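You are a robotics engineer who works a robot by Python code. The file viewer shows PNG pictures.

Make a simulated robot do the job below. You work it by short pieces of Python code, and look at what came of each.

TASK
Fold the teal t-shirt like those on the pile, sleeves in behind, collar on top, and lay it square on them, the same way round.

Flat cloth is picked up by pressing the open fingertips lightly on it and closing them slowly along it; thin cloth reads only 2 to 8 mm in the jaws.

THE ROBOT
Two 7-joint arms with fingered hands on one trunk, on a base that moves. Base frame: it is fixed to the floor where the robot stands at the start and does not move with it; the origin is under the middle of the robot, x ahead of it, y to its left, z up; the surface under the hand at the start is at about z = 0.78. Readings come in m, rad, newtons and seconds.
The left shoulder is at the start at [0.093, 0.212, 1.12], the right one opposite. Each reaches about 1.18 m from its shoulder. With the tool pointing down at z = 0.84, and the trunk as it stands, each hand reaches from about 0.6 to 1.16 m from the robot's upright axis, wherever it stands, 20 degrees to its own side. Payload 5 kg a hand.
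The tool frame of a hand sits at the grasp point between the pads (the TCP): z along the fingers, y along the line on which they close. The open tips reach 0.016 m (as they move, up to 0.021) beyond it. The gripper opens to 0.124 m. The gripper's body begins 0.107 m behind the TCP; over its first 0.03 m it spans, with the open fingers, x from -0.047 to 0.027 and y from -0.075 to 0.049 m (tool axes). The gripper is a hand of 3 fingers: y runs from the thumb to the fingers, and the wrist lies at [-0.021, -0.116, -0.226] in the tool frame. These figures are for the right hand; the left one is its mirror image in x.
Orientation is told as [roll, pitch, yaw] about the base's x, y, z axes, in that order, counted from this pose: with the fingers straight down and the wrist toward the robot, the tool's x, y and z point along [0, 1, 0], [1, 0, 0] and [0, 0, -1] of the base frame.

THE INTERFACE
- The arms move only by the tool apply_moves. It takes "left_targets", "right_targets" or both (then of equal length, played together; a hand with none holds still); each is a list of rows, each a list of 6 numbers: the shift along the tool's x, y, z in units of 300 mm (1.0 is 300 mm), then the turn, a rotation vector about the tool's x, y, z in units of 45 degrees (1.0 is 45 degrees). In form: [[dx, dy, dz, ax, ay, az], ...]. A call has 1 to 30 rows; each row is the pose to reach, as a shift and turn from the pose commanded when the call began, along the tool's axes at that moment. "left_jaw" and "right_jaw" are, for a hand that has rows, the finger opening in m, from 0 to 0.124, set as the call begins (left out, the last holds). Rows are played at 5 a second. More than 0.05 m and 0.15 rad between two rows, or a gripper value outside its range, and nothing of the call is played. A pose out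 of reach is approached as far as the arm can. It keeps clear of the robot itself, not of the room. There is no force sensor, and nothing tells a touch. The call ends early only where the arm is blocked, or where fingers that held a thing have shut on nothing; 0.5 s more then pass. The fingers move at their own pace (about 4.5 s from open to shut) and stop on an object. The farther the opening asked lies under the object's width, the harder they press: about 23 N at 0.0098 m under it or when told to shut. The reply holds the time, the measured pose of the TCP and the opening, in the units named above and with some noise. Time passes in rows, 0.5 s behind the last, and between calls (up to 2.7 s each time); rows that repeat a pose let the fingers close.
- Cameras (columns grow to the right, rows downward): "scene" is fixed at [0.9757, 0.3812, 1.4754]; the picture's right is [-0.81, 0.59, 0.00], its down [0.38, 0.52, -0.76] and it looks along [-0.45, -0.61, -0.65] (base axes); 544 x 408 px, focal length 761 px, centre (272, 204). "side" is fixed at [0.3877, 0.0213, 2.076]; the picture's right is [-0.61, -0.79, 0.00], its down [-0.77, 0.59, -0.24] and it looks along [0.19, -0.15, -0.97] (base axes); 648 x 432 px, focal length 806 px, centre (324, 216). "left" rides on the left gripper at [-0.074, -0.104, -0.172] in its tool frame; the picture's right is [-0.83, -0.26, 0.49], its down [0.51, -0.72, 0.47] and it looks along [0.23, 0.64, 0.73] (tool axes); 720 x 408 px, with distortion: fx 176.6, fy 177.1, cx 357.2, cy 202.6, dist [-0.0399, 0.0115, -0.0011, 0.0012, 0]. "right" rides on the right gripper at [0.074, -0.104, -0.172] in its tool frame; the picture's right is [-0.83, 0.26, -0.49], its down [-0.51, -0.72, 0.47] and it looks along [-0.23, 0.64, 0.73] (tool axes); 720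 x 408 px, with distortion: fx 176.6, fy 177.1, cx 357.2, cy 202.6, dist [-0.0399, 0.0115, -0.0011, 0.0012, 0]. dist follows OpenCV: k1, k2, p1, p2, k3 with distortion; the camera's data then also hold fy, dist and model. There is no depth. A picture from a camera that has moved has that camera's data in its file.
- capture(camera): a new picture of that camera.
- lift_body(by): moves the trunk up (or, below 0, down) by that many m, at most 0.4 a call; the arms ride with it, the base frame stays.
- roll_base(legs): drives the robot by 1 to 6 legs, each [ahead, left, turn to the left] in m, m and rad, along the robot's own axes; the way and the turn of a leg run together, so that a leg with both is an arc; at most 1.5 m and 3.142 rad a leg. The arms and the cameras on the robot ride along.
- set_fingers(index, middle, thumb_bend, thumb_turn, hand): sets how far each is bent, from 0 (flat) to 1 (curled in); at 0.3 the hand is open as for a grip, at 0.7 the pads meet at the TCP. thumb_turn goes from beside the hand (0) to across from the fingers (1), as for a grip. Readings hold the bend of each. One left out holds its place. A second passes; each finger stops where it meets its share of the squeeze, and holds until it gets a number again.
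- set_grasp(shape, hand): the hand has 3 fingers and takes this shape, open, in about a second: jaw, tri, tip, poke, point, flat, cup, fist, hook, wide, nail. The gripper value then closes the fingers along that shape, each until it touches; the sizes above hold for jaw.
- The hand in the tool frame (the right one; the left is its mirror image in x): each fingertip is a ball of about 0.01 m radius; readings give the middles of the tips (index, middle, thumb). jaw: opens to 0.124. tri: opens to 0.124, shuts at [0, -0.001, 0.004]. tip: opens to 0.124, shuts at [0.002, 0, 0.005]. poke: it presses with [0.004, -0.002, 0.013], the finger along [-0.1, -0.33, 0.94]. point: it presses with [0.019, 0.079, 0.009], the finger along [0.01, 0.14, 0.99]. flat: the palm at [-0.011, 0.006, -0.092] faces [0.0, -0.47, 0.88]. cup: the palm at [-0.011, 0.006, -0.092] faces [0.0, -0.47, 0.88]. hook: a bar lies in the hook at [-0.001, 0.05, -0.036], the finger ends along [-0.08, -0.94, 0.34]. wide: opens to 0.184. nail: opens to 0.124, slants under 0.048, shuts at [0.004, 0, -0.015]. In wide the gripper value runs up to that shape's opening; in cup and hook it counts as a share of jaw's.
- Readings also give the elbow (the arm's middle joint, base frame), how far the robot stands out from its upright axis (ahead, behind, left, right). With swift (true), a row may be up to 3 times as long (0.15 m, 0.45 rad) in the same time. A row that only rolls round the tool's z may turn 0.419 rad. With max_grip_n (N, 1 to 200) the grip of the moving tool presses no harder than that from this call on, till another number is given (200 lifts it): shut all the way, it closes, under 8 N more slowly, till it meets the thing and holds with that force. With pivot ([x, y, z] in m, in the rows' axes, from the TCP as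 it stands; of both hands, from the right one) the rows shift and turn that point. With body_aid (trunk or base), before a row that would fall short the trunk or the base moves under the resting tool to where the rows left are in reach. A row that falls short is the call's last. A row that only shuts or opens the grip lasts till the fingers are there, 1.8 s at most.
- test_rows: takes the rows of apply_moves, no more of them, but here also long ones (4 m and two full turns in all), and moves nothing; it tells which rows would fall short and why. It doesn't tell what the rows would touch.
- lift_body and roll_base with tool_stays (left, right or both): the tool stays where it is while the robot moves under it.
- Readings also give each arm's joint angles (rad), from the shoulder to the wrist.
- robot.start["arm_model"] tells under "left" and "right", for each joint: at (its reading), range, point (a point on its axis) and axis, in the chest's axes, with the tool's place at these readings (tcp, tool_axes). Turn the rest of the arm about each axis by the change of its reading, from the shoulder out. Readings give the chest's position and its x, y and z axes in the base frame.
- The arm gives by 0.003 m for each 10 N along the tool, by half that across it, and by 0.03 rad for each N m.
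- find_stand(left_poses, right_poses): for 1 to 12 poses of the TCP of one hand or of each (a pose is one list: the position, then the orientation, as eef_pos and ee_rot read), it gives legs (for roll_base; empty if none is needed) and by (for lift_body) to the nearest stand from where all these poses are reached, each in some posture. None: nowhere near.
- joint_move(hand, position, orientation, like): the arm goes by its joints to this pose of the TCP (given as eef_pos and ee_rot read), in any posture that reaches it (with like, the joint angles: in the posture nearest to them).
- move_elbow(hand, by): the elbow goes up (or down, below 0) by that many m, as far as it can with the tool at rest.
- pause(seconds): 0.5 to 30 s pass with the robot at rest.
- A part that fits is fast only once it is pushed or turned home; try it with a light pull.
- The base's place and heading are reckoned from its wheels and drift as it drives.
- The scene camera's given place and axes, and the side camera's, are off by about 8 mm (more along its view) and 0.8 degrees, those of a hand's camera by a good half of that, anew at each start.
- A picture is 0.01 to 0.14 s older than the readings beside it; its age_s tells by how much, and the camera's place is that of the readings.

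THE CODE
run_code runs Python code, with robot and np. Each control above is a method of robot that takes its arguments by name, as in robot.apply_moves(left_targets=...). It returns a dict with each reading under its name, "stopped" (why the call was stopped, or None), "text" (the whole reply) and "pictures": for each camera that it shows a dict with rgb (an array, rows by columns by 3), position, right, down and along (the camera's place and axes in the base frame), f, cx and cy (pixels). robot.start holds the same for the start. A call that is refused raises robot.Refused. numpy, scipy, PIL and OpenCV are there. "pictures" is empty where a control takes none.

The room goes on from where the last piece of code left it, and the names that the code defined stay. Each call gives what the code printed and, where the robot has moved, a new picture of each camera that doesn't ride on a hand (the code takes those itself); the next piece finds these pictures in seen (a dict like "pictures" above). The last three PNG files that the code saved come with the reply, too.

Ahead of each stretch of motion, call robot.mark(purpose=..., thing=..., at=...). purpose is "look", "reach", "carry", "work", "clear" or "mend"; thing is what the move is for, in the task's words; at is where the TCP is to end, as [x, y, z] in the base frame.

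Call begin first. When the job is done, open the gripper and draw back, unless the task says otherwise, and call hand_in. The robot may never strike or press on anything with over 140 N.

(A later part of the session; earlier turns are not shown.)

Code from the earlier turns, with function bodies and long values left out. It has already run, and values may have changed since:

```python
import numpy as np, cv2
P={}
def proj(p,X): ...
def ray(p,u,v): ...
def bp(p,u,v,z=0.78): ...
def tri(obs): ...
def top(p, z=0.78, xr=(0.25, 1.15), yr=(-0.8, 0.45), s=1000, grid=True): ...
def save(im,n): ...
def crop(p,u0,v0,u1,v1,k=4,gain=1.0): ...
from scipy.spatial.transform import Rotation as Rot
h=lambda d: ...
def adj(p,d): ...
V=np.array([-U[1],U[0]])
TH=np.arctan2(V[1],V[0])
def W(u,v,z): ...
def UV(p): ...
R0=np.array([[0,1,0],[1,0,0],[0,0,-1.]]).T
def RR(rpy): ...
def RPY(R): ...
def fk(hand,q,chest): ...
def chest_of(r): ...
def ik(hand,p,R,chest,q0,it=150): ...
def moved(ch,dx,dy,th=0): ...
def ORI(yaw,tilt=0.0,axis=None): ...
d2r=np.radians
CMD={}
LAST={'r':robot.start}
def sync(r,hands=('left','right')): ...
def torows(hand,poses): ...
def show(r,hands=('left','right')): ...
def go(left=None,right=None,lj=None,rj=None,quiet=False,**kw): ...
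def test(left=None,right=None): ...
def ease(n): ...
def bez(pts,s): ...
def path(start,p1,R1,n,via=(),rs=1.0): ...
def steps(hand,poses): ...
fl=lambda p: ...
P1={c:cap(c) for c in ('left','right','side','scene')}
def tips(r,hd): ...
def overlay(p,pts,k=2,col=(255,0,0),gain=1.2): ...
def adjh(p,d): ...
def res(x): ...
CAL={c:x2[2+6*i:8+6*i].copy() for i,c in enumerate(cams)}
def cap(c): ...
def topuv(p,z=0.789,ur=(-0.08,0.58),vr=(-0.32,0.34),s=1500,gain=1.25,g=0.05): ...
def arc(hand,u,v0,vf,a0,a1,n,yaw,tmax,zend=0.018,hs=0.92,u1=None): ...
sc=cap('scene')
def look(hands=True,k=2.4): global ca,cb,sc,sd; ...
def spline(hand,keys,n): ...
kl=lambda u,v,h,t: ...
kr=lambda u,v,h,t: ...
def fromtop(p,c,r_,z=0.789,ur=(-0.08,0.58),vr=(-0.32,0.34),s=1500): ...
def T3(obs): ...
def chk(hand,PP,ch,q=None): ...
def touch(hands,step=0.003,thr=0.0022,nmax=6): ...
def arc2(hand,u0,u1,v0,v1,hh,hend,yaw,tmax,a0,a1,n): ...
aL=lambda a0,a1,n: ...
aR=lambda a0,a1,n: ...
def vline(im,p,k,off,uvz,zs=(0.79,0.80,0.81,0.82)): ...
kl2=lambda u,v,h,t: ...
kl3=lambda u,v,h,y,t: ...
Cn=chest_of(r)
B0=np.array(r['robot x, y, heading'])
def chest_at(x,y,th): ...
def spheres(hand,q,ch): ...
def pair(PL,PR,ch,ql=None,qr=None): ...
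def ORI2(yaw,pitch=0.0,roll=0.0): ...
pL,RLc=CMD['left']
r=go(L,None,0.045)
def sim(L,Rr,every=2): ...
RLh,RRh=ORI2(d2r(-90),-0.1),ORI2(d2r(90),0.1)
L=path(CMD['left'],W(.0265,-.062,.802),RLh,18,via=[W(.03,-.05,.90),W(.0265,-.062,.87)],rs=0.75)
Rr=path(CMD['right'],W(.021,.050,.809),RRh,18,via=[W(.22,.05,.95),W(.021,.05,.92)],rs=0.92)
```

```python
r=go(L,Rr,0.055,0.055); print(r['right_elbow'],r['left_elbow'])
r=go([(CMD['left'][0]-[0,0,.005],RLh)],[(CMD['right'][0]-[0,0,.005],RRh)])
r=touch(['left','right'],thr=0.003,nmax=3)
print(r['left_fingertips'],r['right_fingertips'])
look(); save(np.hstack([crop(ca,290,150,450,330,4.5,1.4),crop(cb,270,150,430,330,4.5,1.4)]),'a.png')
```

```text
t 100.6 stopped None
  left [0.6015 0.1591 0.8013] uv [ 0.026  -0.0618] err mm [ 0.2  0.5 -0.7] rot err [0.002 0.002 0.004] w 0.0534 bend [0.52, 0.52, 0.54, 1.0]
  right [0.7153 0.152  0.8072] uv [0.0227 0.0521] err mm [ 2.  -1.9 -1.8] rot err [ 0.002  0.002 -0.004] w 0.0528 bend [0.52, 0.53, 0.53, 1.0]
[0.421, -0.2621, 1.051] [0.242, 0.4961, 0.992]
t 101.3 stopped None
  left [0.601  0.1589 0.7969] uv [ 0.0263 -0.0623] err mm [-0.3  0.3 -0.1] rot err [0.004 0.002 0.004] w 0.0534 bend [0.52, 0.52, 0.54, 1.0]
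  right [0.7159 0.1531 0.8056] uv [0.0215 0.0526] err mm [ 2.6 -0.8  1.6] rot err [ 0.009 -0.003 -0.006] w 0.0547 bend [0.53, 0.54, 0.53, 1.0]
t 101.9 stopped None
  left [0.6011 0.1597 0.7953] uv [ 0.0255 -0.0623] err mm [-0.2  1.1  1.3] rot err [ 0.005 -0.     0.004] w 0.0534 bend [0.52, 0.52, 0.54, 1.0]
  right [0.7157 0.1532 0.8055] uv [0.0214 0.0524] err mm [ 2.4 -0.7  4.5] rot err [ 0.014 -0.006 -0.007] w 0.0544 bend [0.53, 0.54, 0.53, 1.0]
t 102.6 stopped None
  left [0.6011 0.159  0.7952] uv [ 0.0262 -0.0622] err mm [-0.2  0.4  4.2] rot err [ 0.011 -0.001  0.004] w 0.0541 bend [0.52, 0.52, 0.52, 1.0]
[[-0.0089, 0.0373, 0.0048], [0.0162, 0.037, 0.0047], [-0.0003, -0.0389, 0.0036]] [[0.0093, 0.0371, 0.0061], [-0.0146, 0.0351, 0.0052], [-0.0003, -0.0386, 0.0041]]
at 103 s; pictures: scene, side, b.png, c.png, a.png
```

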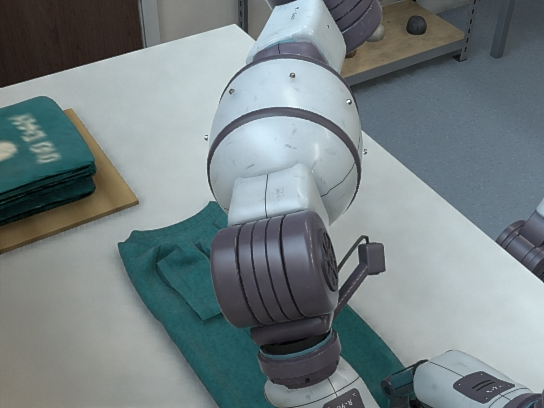

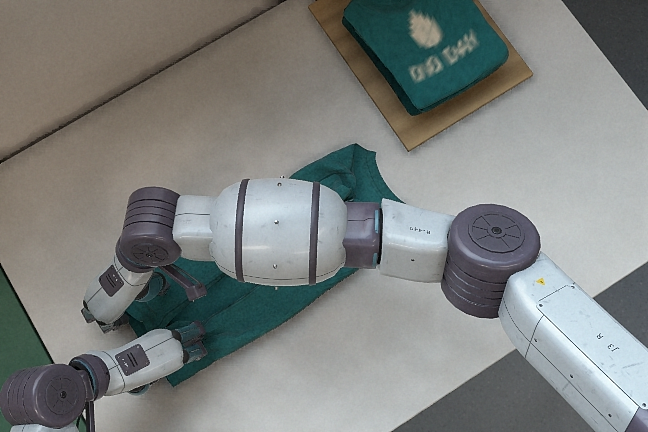

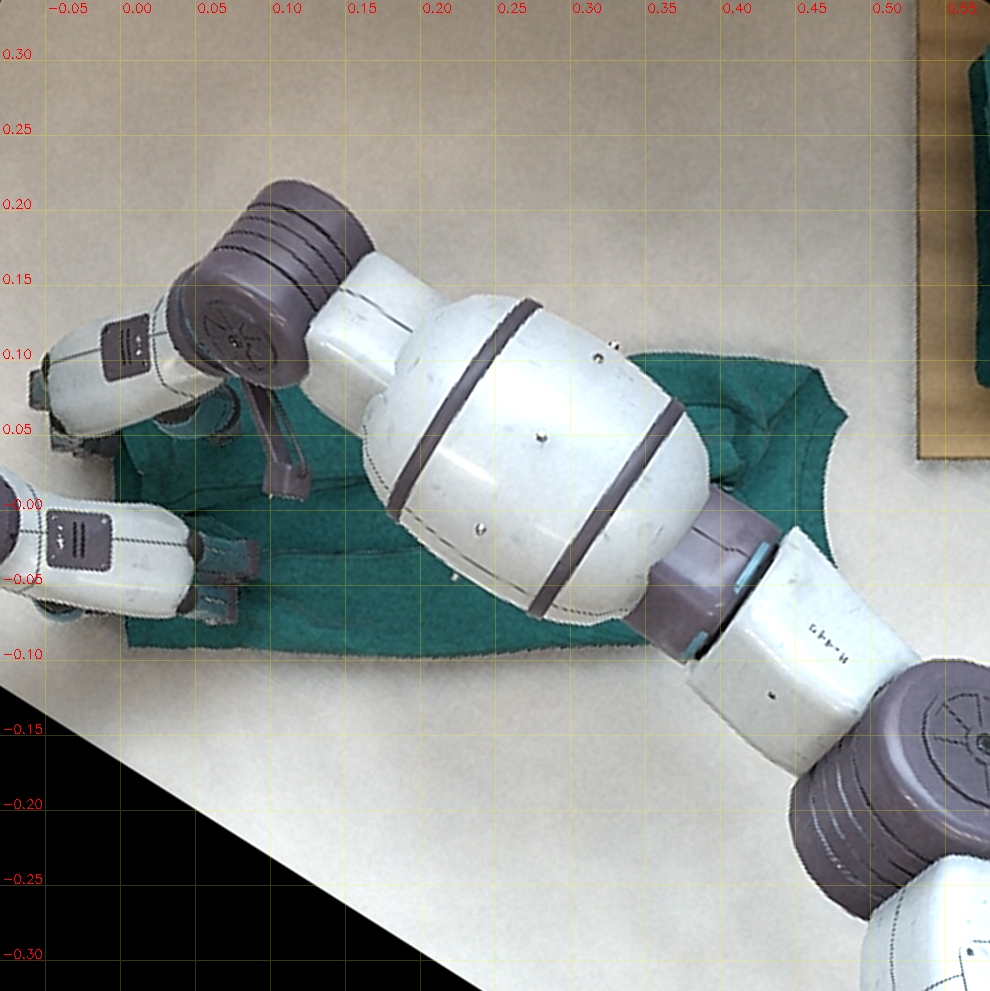

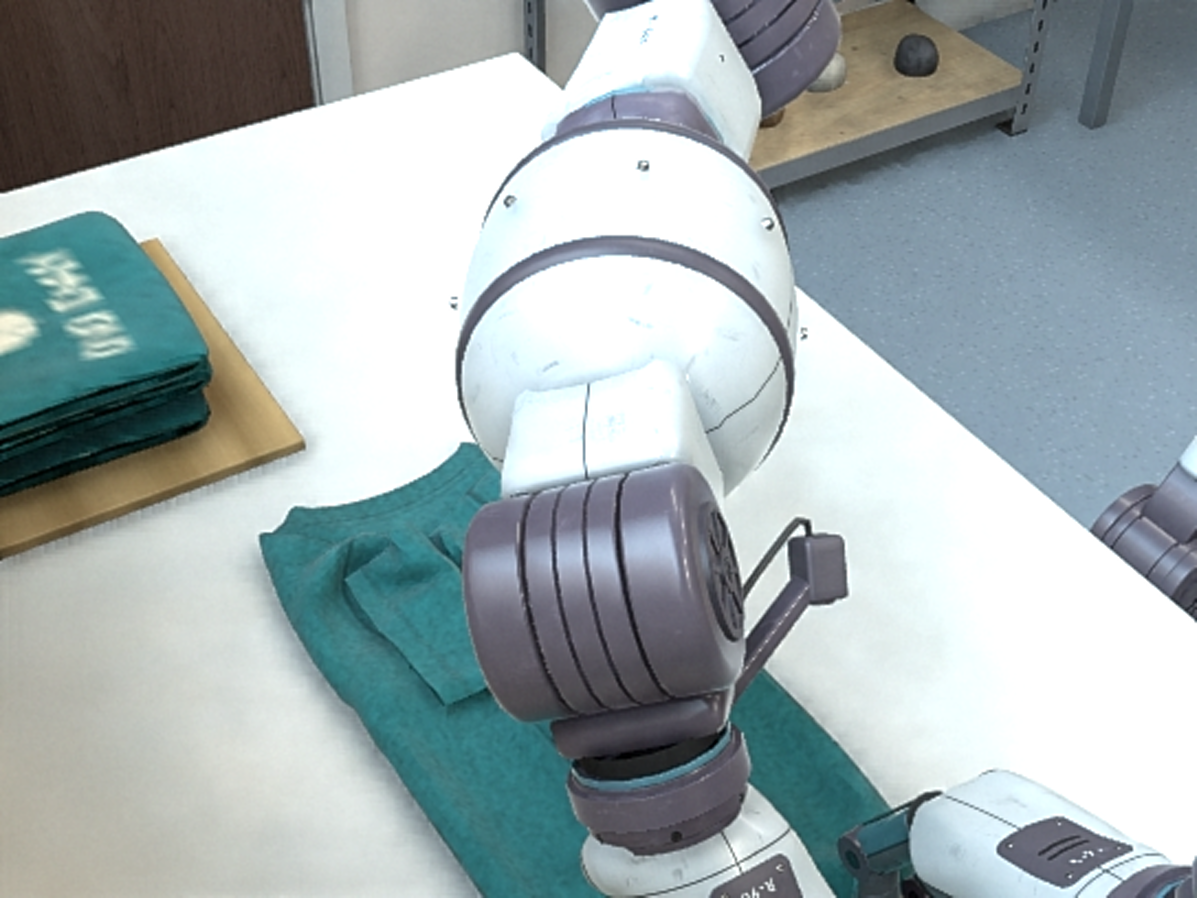

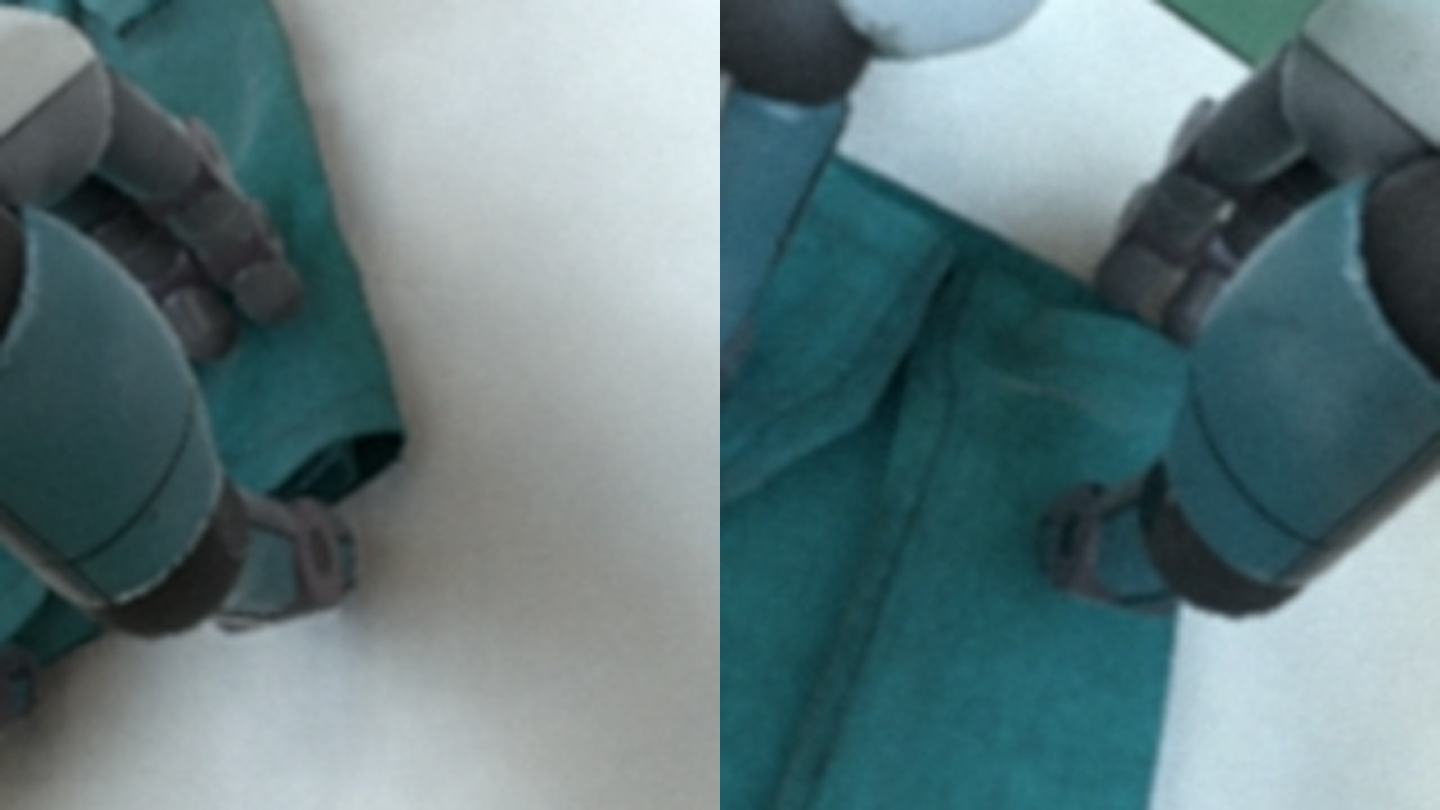

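```python
RLh,RRh=ORI2(d2r(-90),-0.035),ORI2(d2r(90),0.025)
pL=W(.0265,-.062,.7895); pR=W(.020,.049,.7985)
r=go([(pL,RLh)],[(pR,RRh)])
L=[(pL+RLh[:,1]*0.022*min(1,(i+1)/9.5)+[0,0,0.001*min(1,i/6)],RLh) for i in range(11)]
Rr=[(pR-RRh[:,1]*0.022*min(1,(i+1)/9.5)+[0,0,0.001*min(1,i/6)],RRh) for i in range(11)]
r=go(L,Rr,0.0,0.0); print(r['left_fingertips'],r['right_fingertips'])
look(); save(np.hstack([crop(ca,290,150,450,330,4.5,1.6),crop(cb,270,150,430,330,4.5,1.6)]),'a.png')
```

```text
t 103.3 stopped None
  left [0.6011 0.1586 0.7933] uv [ 0.0266 -0.0622] err mm [-0.2 -0.   3.8] rot err [ 0.005 -0.     0.002] w 0.0538 bend [0.52, 0.53, 0.54, 1.0]
  right [0.7147 0.1534 0.8039] uv [0.0213 0.0514] err mm [ 2.3 -1.6  5.4] rot err [ 0.008 -0.006 -0.01 ] w 0.055 bend [0.52, 0.51, 0.53, 1.0]
t 106.0 stopped None
  left [0.5987 0.1369 0.7945] uv [ 0.0484 -0.0626] err mm [-0.6  0.1  3.2] rot err [-0.     0.     0.002] w 0.0 bend [0.69, 0.7, 0.7, 1.0]
  right [0.7118 0.1322 0.8039] uv [0.0427 0.0505] err mm [ 1.4 -0.9  3.9] rot err [ 0.001 -0.001 -0.008] w 0.0013 bend [0.7, 0.71, 0.65, 1.0]
[[-0.0083, 0.0075, 0.0062], [0.0151, 0.0076, 0.0051], [-0.0002, -0.015, 0.0047]] [[0.0096, 0.0037, 0.0055], [-0.0162, 0.0044, 0.004], [-0.0014, -0.0196, 0.0027]]
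at 106 s; pictures: scene, side, b.png, c.png, a.png
```

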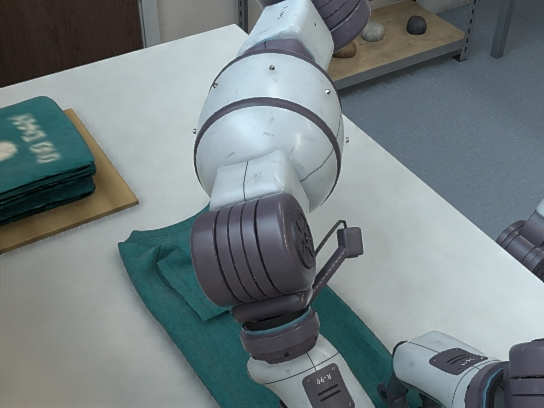

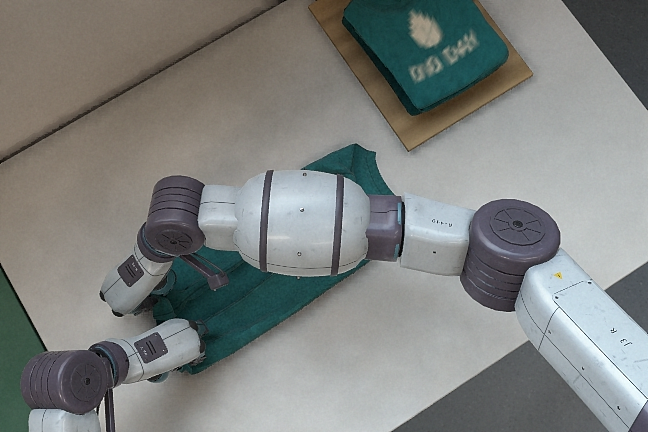

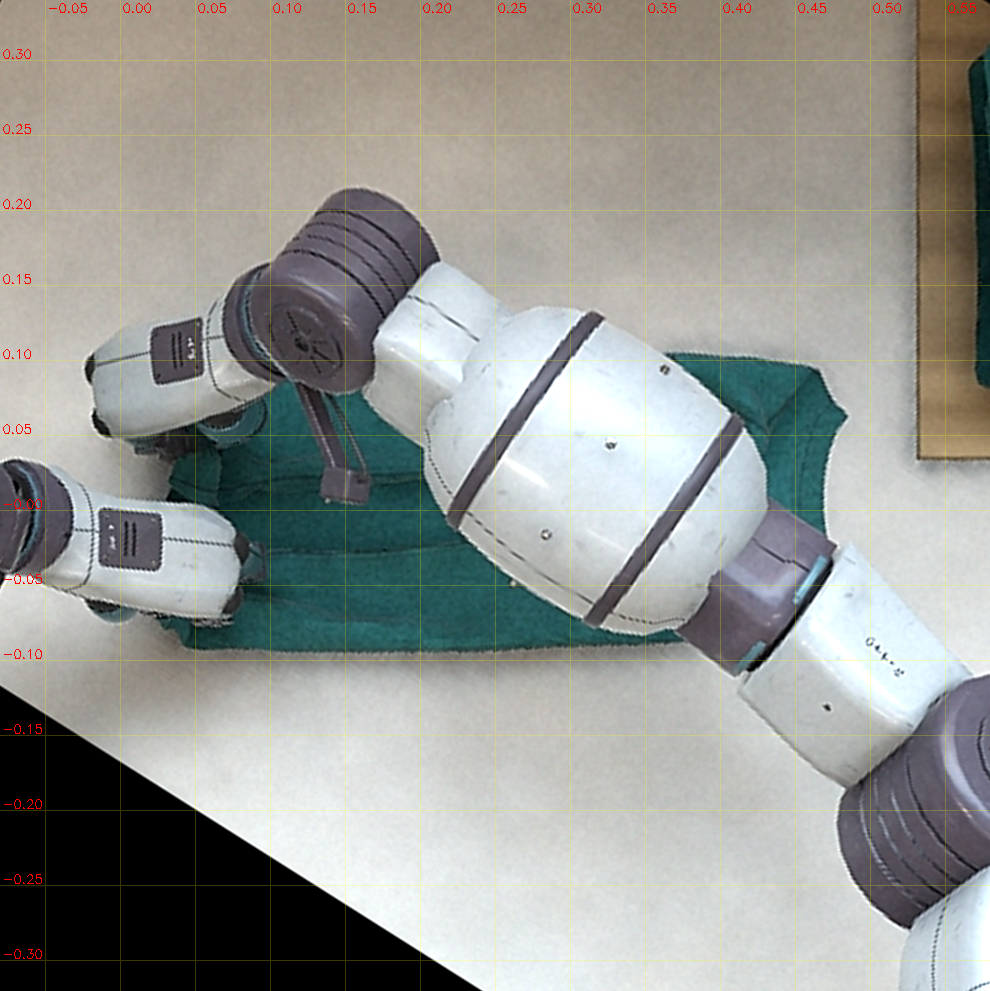

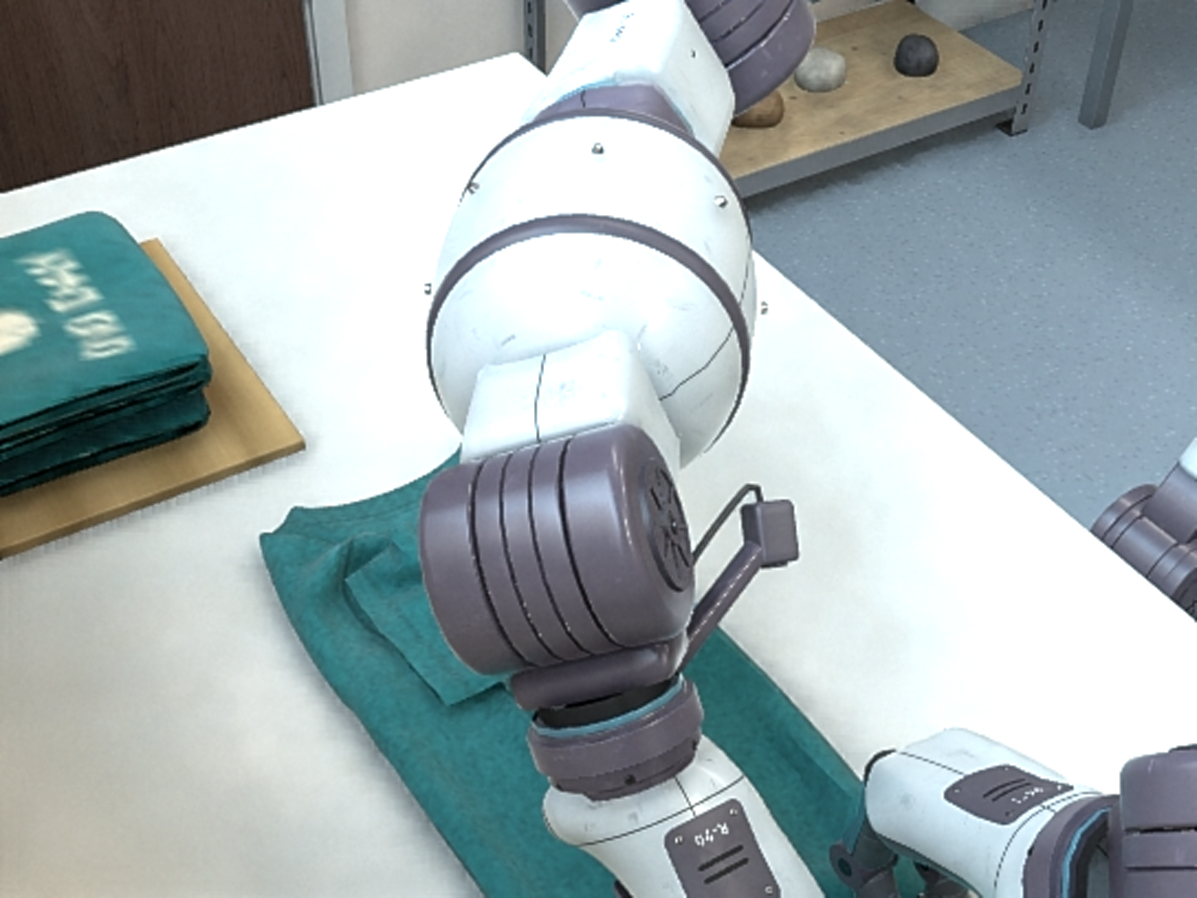

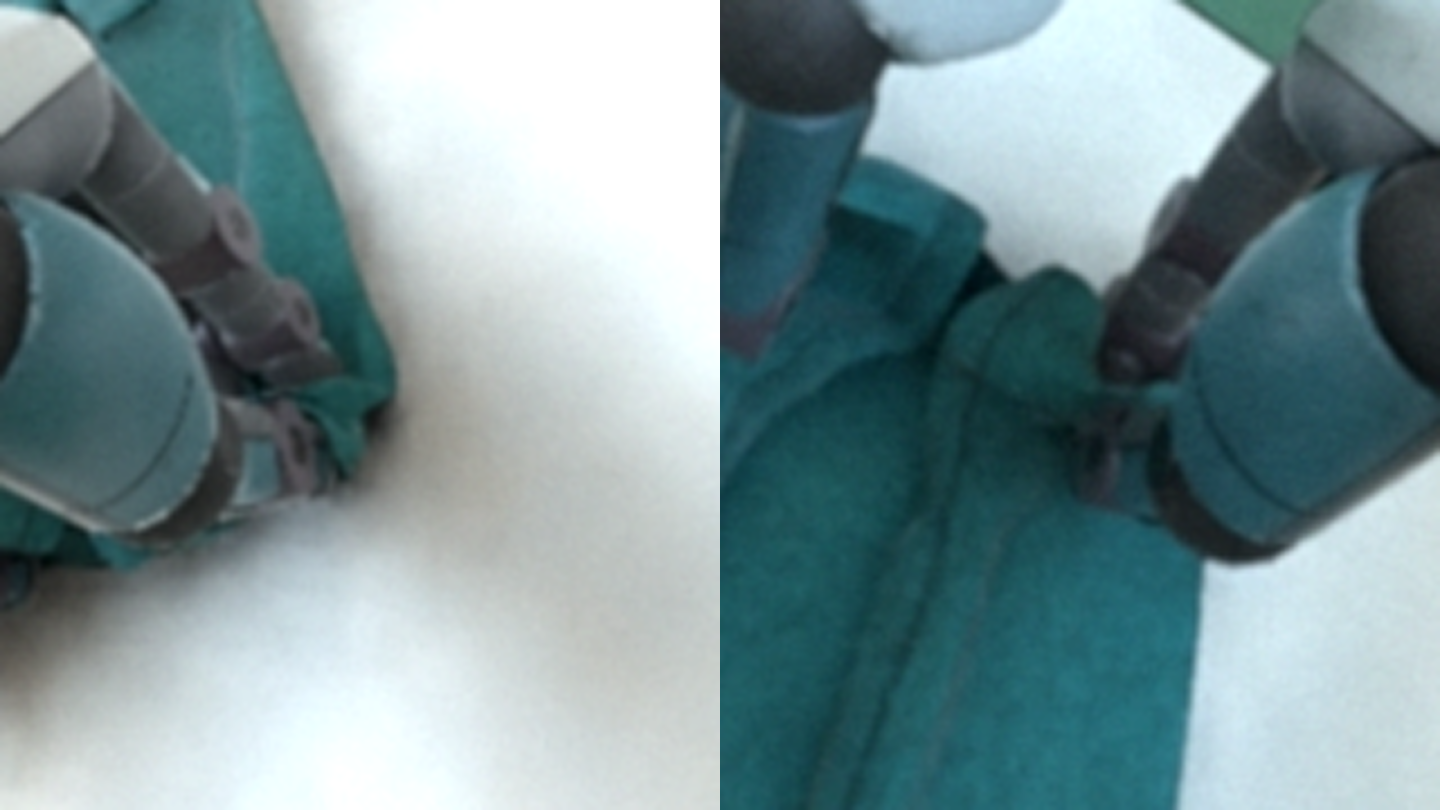

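```python
ZC={'left':0.7945,'right':0.803}
def xarc(a0,a1,n,uend=0.432):
    L=[];Rr=[]
    for k in range(1,n+1):
        a=a0+(a1-a0)*k/n; f=a/np.pi; g=(1-np.cos(a))/2; hh=0.155*np.sin(a)+0.04*f**2
        L.append((W(.0485+(uend-.0485)*g,-.0625+.011*g,ZC['left']+hh),ORI2(d2r(-90),-0.035+0.535*f)))
        Rr.append((W(.042+(uend+.004-.042)*g,.050+.015*g,ZC['right']+hh),ORI2(d2r(90),0.025-0.445*f)))
    return L,Rr
L,Rr=xarc(0,np.pi,26); print(steps('left',L),steps('right',Rr)); sim(L,Rr,3); test(L,Rr)
```

```text
(np.float64(0.0233), 0.021) (np.float64(0.0239), 0.017)
0 gap 0.028 (7, 7) mg 0.65 0.59 e 0.0 0.0 elb [0.26 0.49 1.  ] [ 0.41 -0.3   1.04] low 0.92 wall 0.254
3 gap 0.028 (7, 7) mg 0.62 0.66 e 0.0 0.0 elb [0.28 0.49 1.03] [ 0.41 -0.33  1.05] low 0.954 wall 0.254
6 gap 0.028 (7, 7) mg 0.6 0.75 e 0.0 0.0 elb [0.32 0.47 1.07] [ 0.4  -0.38  1.06] low 0.981 wall 0.252
9 gap 0.029 (7, 7) mg 0.6 0.8 e 0.0 0.0 elb [0.36 0.44 1.1 ] [ 0.39 -0.43  1.07] low 0.986 wall 0.25
12 gap 0.029 (7, 7) mg 0.61 0.78 e 0.0 0.0 elb [0.4  0.39 1.13] [ 0.36 -0.48  1.06] low 0.985 wall 0.247
15 gap 0.03 (7, 7) mg 0.63 0.76 e 0.0 0.0 elb [0.43 0.32 1.15] [ 0.33 -0.52  1.06] low 0.978 wall 0.244
18 gap 0.031 (7, 7) mg 0.64 0.74 e 0.0 0.0 elb [0.45 0.26 1.16] [ 0.3  -0.54  1.05] low 0.966 wall 0.242
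21 gap 0.031 (7, 7) mg 0.53 0.72 e 0.0 0.0 elb [0.45 0.21 1.16] [ 0.27 -0.55  1.03] low 0.946 wall 0.24
24 gap 0.031 (7, 7) mg 0.45 0.7 e 0.0 0.0 elb [0.45 0.17 1.14] [ 0.26 -0.54  1.  ] low 0.92 wall 0.24
25 gap 0.031 (7, 7) mg 0.43 0.69 e 0.0 0.0 elb [0.45 0.16 1.14] [ 0.26 -0.54  0.99] low 0.911 wall 0.24
every row is in reach
left fingertips at the last pose, as now bent (base frame): [[0.564, -0.247, 0.826], [0.591, -0.251, 0.827], [0.577, -0.231, 0.836]]
right fingertips at the last pose, as now bent (base frame): [[0.682, -0.257, 0.836], [0.706, -0.259, 0.837], [0.69, -0.278, 0.829]]
at 107 s; pictures: scene, side
```

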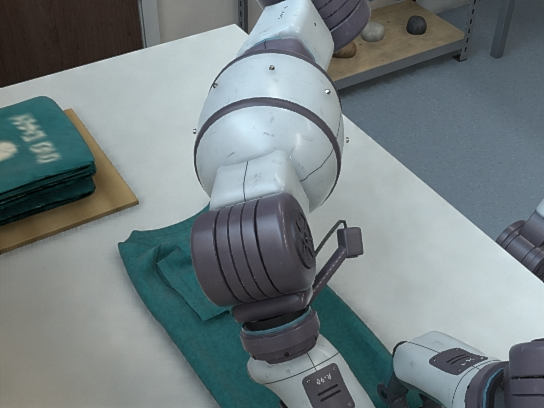

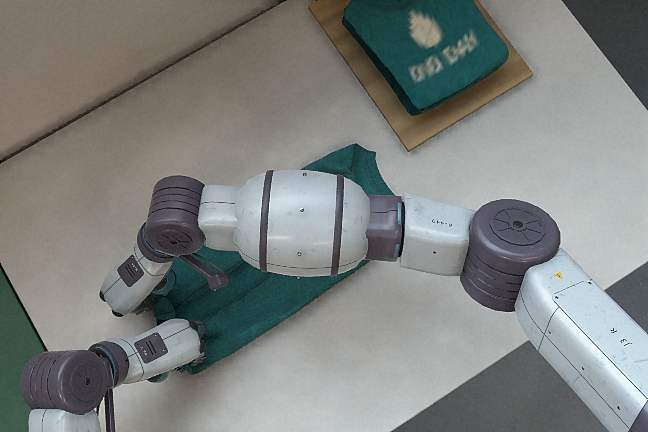

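```python
robot.mark(purpose='work',thing='fold the hem of the teal t-shirt up to the shoulders',at=fl(W(.434,.006,.84)))
r=go(L[:19],Rr[:19]); print(r['left_fingertips'],r['right_fingertips'],r['right_elbow'])
look()
```

```text
t 111.1 stopped None
  left [ 0.5801 -0.1825  0.9318] uv [ 0.3682 -0.0519] err mm [ 1.4 -0.9 -0.1] rot err [-0.003  0.002  0.003] w 0.0 bend [0.7, 0.71, 0.7, 1.0]
  right [ 0.6943 -0.1969  0.9365] uv [0.372  0.0632] err mm [ 0.5 -2.5 -3.9] rot err [ 0.002 -0.    -0.005] w 0.0 bend [0.7, 0.71, 0.66, 1.0]
[[-0.0122, 0.0057, 0.0059], [0.0152, 0.0072, 0.0037], [-0.0002, -0.0136, 0.0048]] [[0.0065, 0.0023, 0.0035], [-0.0157, 0.0032, 0.0044], [-0.0014, -0.0177, 0.0037]] [0.2951, -0.5432, 1.044]
at 111 s; pictures: scene, side, a.png, b.png, c.png
```

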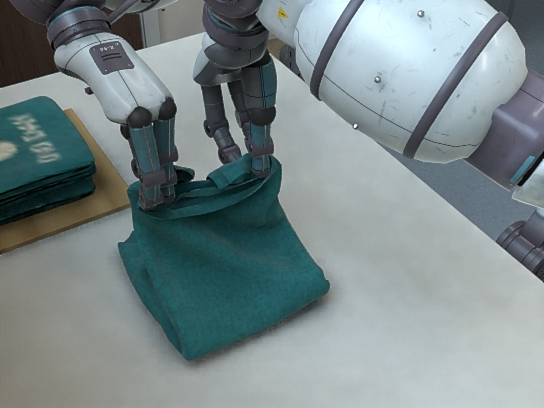

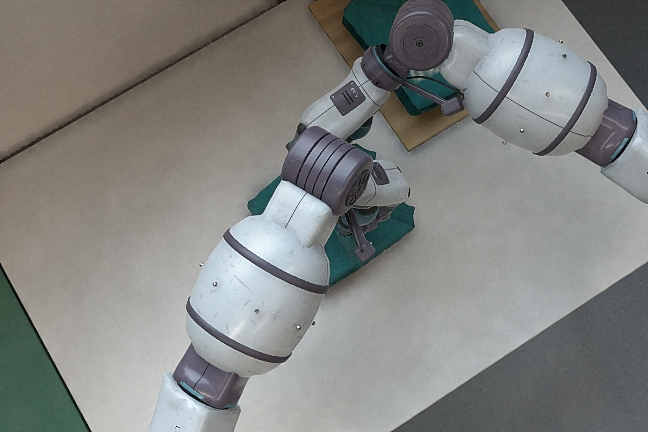

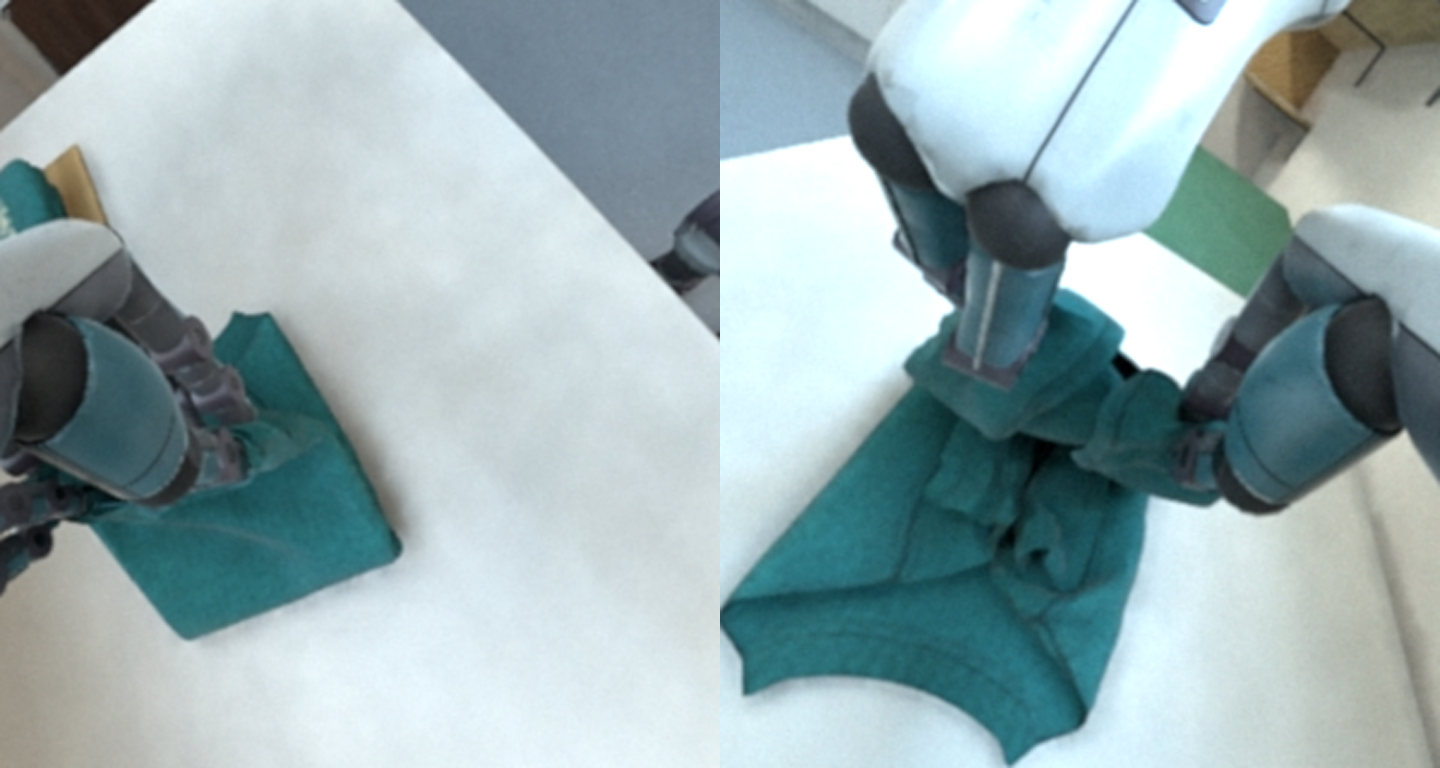

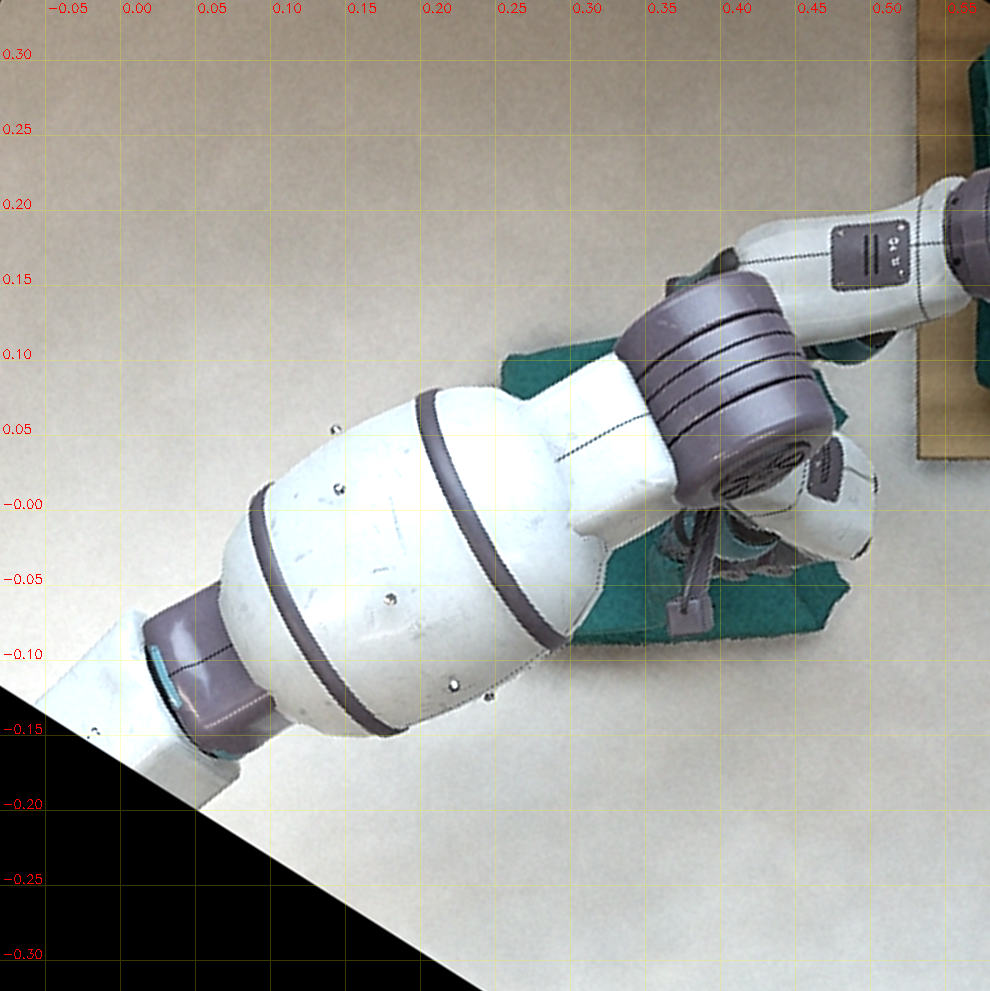

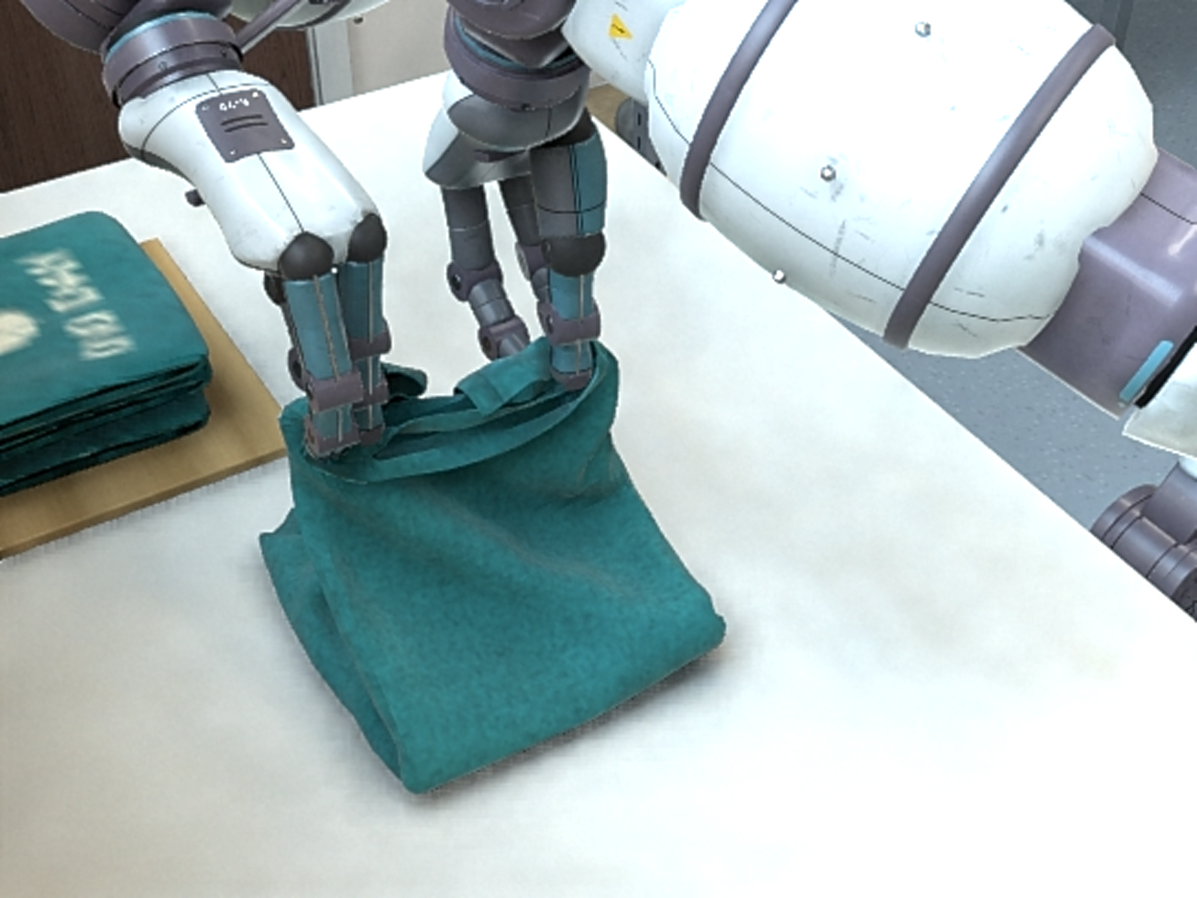

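```python
save(topuv(sc,z=0.793,ur=(0.15,0.55),vr=(-0.15,0.2),s=2500,g=0.02,gain=1.3),'a.png')
save(topuv(ca,z=0.793,ur=(0.15,0.55),vr=(-0.15,0.2),s=2500,g=0.02,gain=1.3),'b.png')
Q0=adjh(P['right'],CAL['right']); Q1=adjh(P1['right'],CAL['right']); Q2=adjh(P['left'],CAL['left'])
sd_clear=cap('side')
ims=[topuv(q,z=0.84,ur=(0.52,0.82),vr=(0.02,0.38),s=1500,g=0.02) for q in (Q0,Q1,sc)]
save(np.hstack(ims),'c.png')
```

```text
at 112 s; pictures: a.png, b.png, c.png
```

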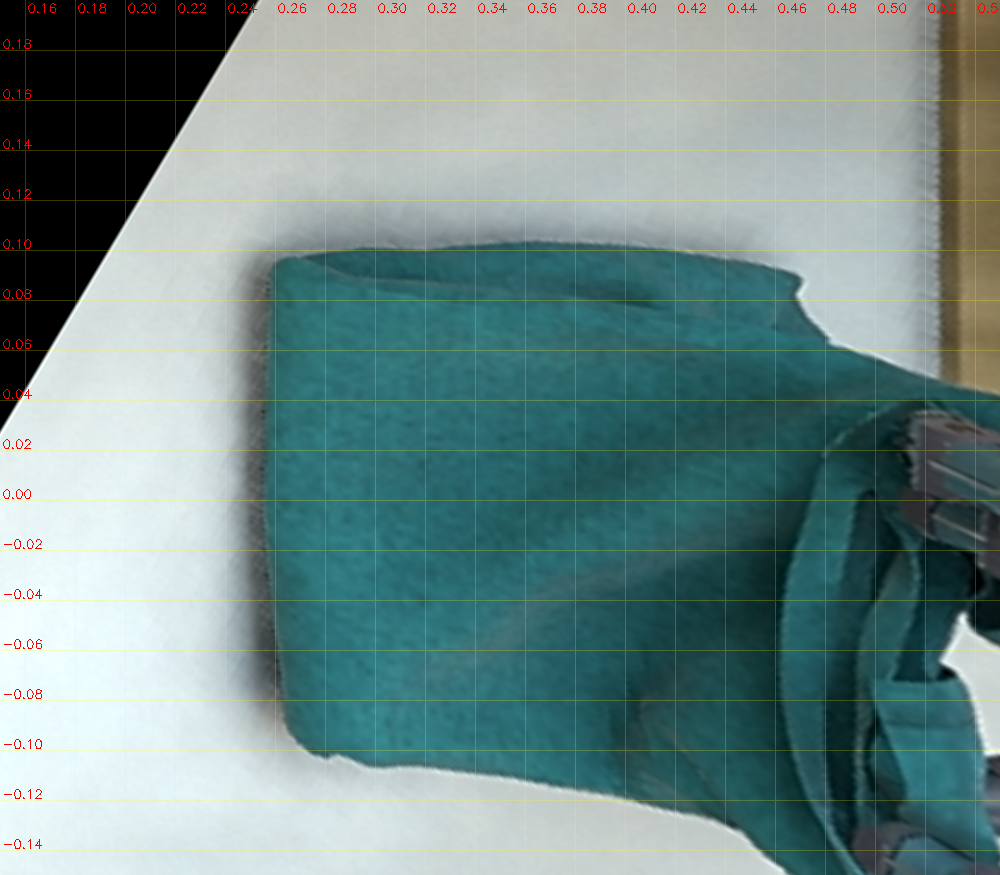

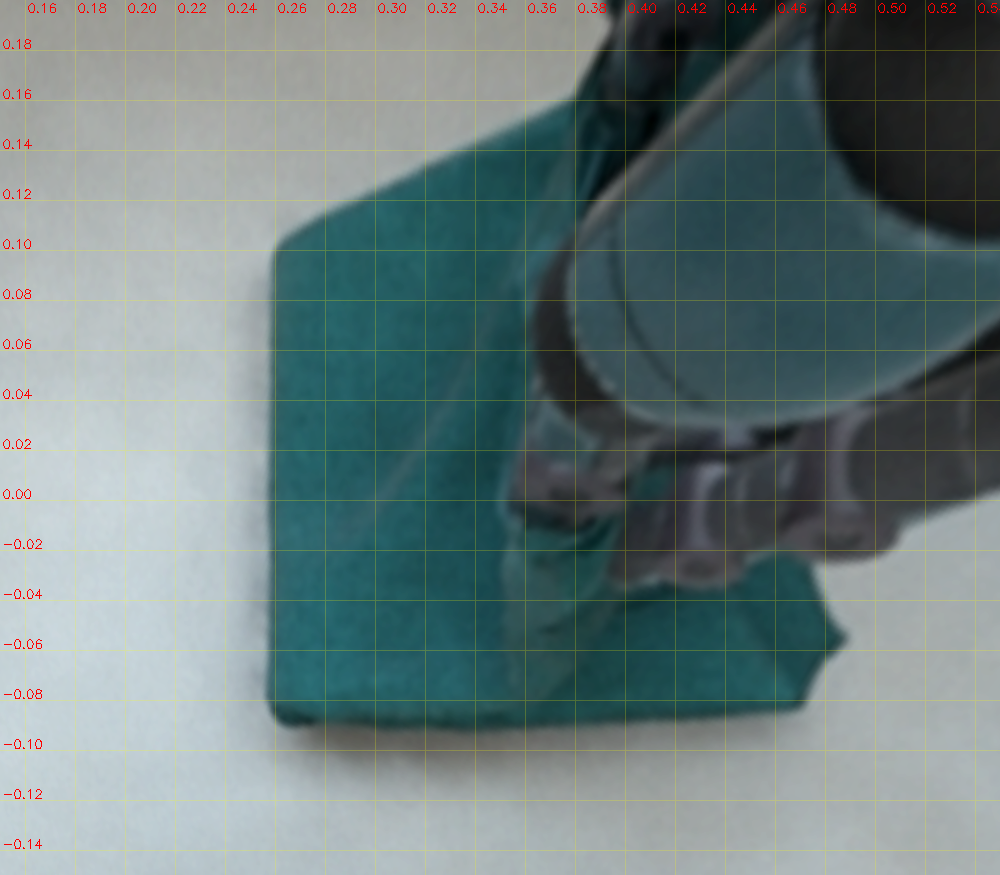

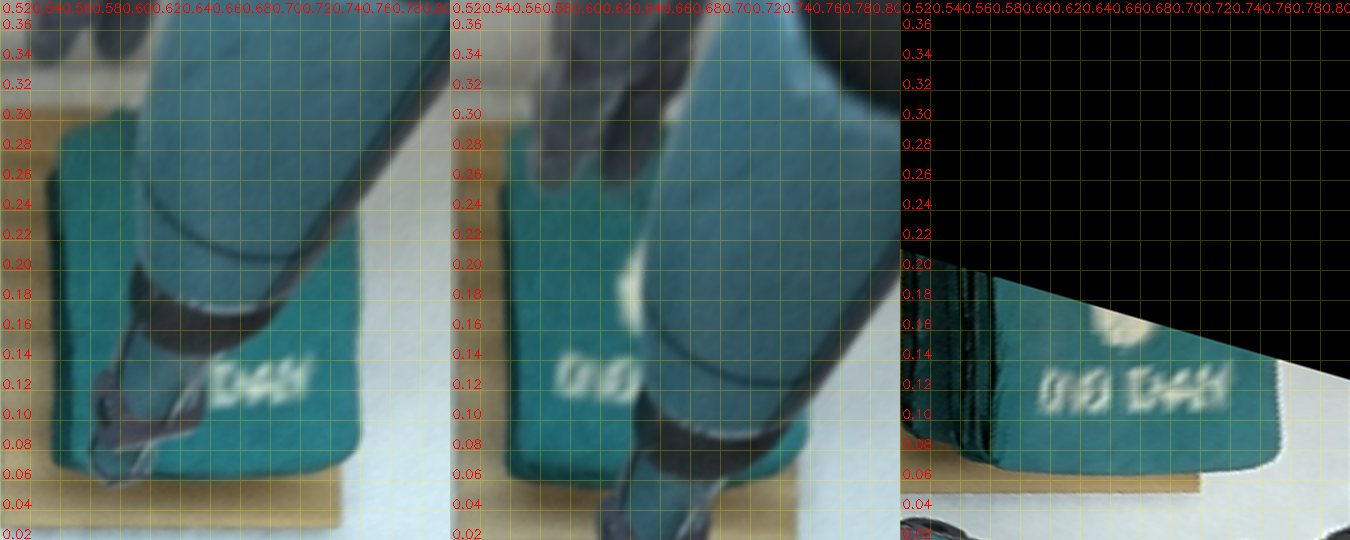

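```python
xl=lambda u,h,t,v=-.053:(W(u,v,ZC['left']+h),ORI2(d2r(-90),t))
xr=lambda u,h,t,v=.064:(W(u+.002,v,ZC['right']+h),ORI2(d2r(90),-t*.85))
keys=[(.305,.146,.3),(.245,.138,.24),(.235,.128,.22),(.29,.122,.29),(.345,.098,.38),(.38,.062,.46)]
L=spline('left',[xl(*k) for k in keys],21); Rr=spline('right',[xr(*k) for k in keys],21)
print(steps('left',L),steps('right',Rr))
r=go(L,Rr); print(r['left_fingertips'],r['right_fingertips'],r['right_elbow'])
look(); save(topuv(sc,z=0.793,ur=(0.15,0.55),vr=(-0.15,0.2),s=2500,g=0.02,gain=1.3),'b.png')
```

```text
(np.float64(0.021), 0.026) (np.float64(0.021), 0.022)
t 116.2 stopped None
  left [ 0.5791 -0.1935  0.8558] uv [ 0.3792 -0.0518] err mm [ 1.2  0.7 -0.7] rot err [0.001 0.002 0.   ] w 0.0 bend [0.7, 0.71, 0.7, 1.0]
  right [ 0.6944 -0.2088  0.8615] uv [0.3839 0.0644] err mm [ 0.2 -1.9 -3.5] rot err [ 0.     0.003 -0.002] w 0.0 bend [0.7, 0.71, 0.66, 1.0]
[[-0.0122, 0.0057, 0.0059], [0.0152, 0.0072, 0.0037], [-0.0002, -0.0136, 0.0048]] [[0.0065, 0.0023, 0.0035], [-0.0157, 0.0032, 0.0044], [-0.0014, -0.0177, 0.0037]] [0.2762, -0.5341, 1.0061]
at 116 s; pictures: scene, side, a.png, c.png, b.png
```

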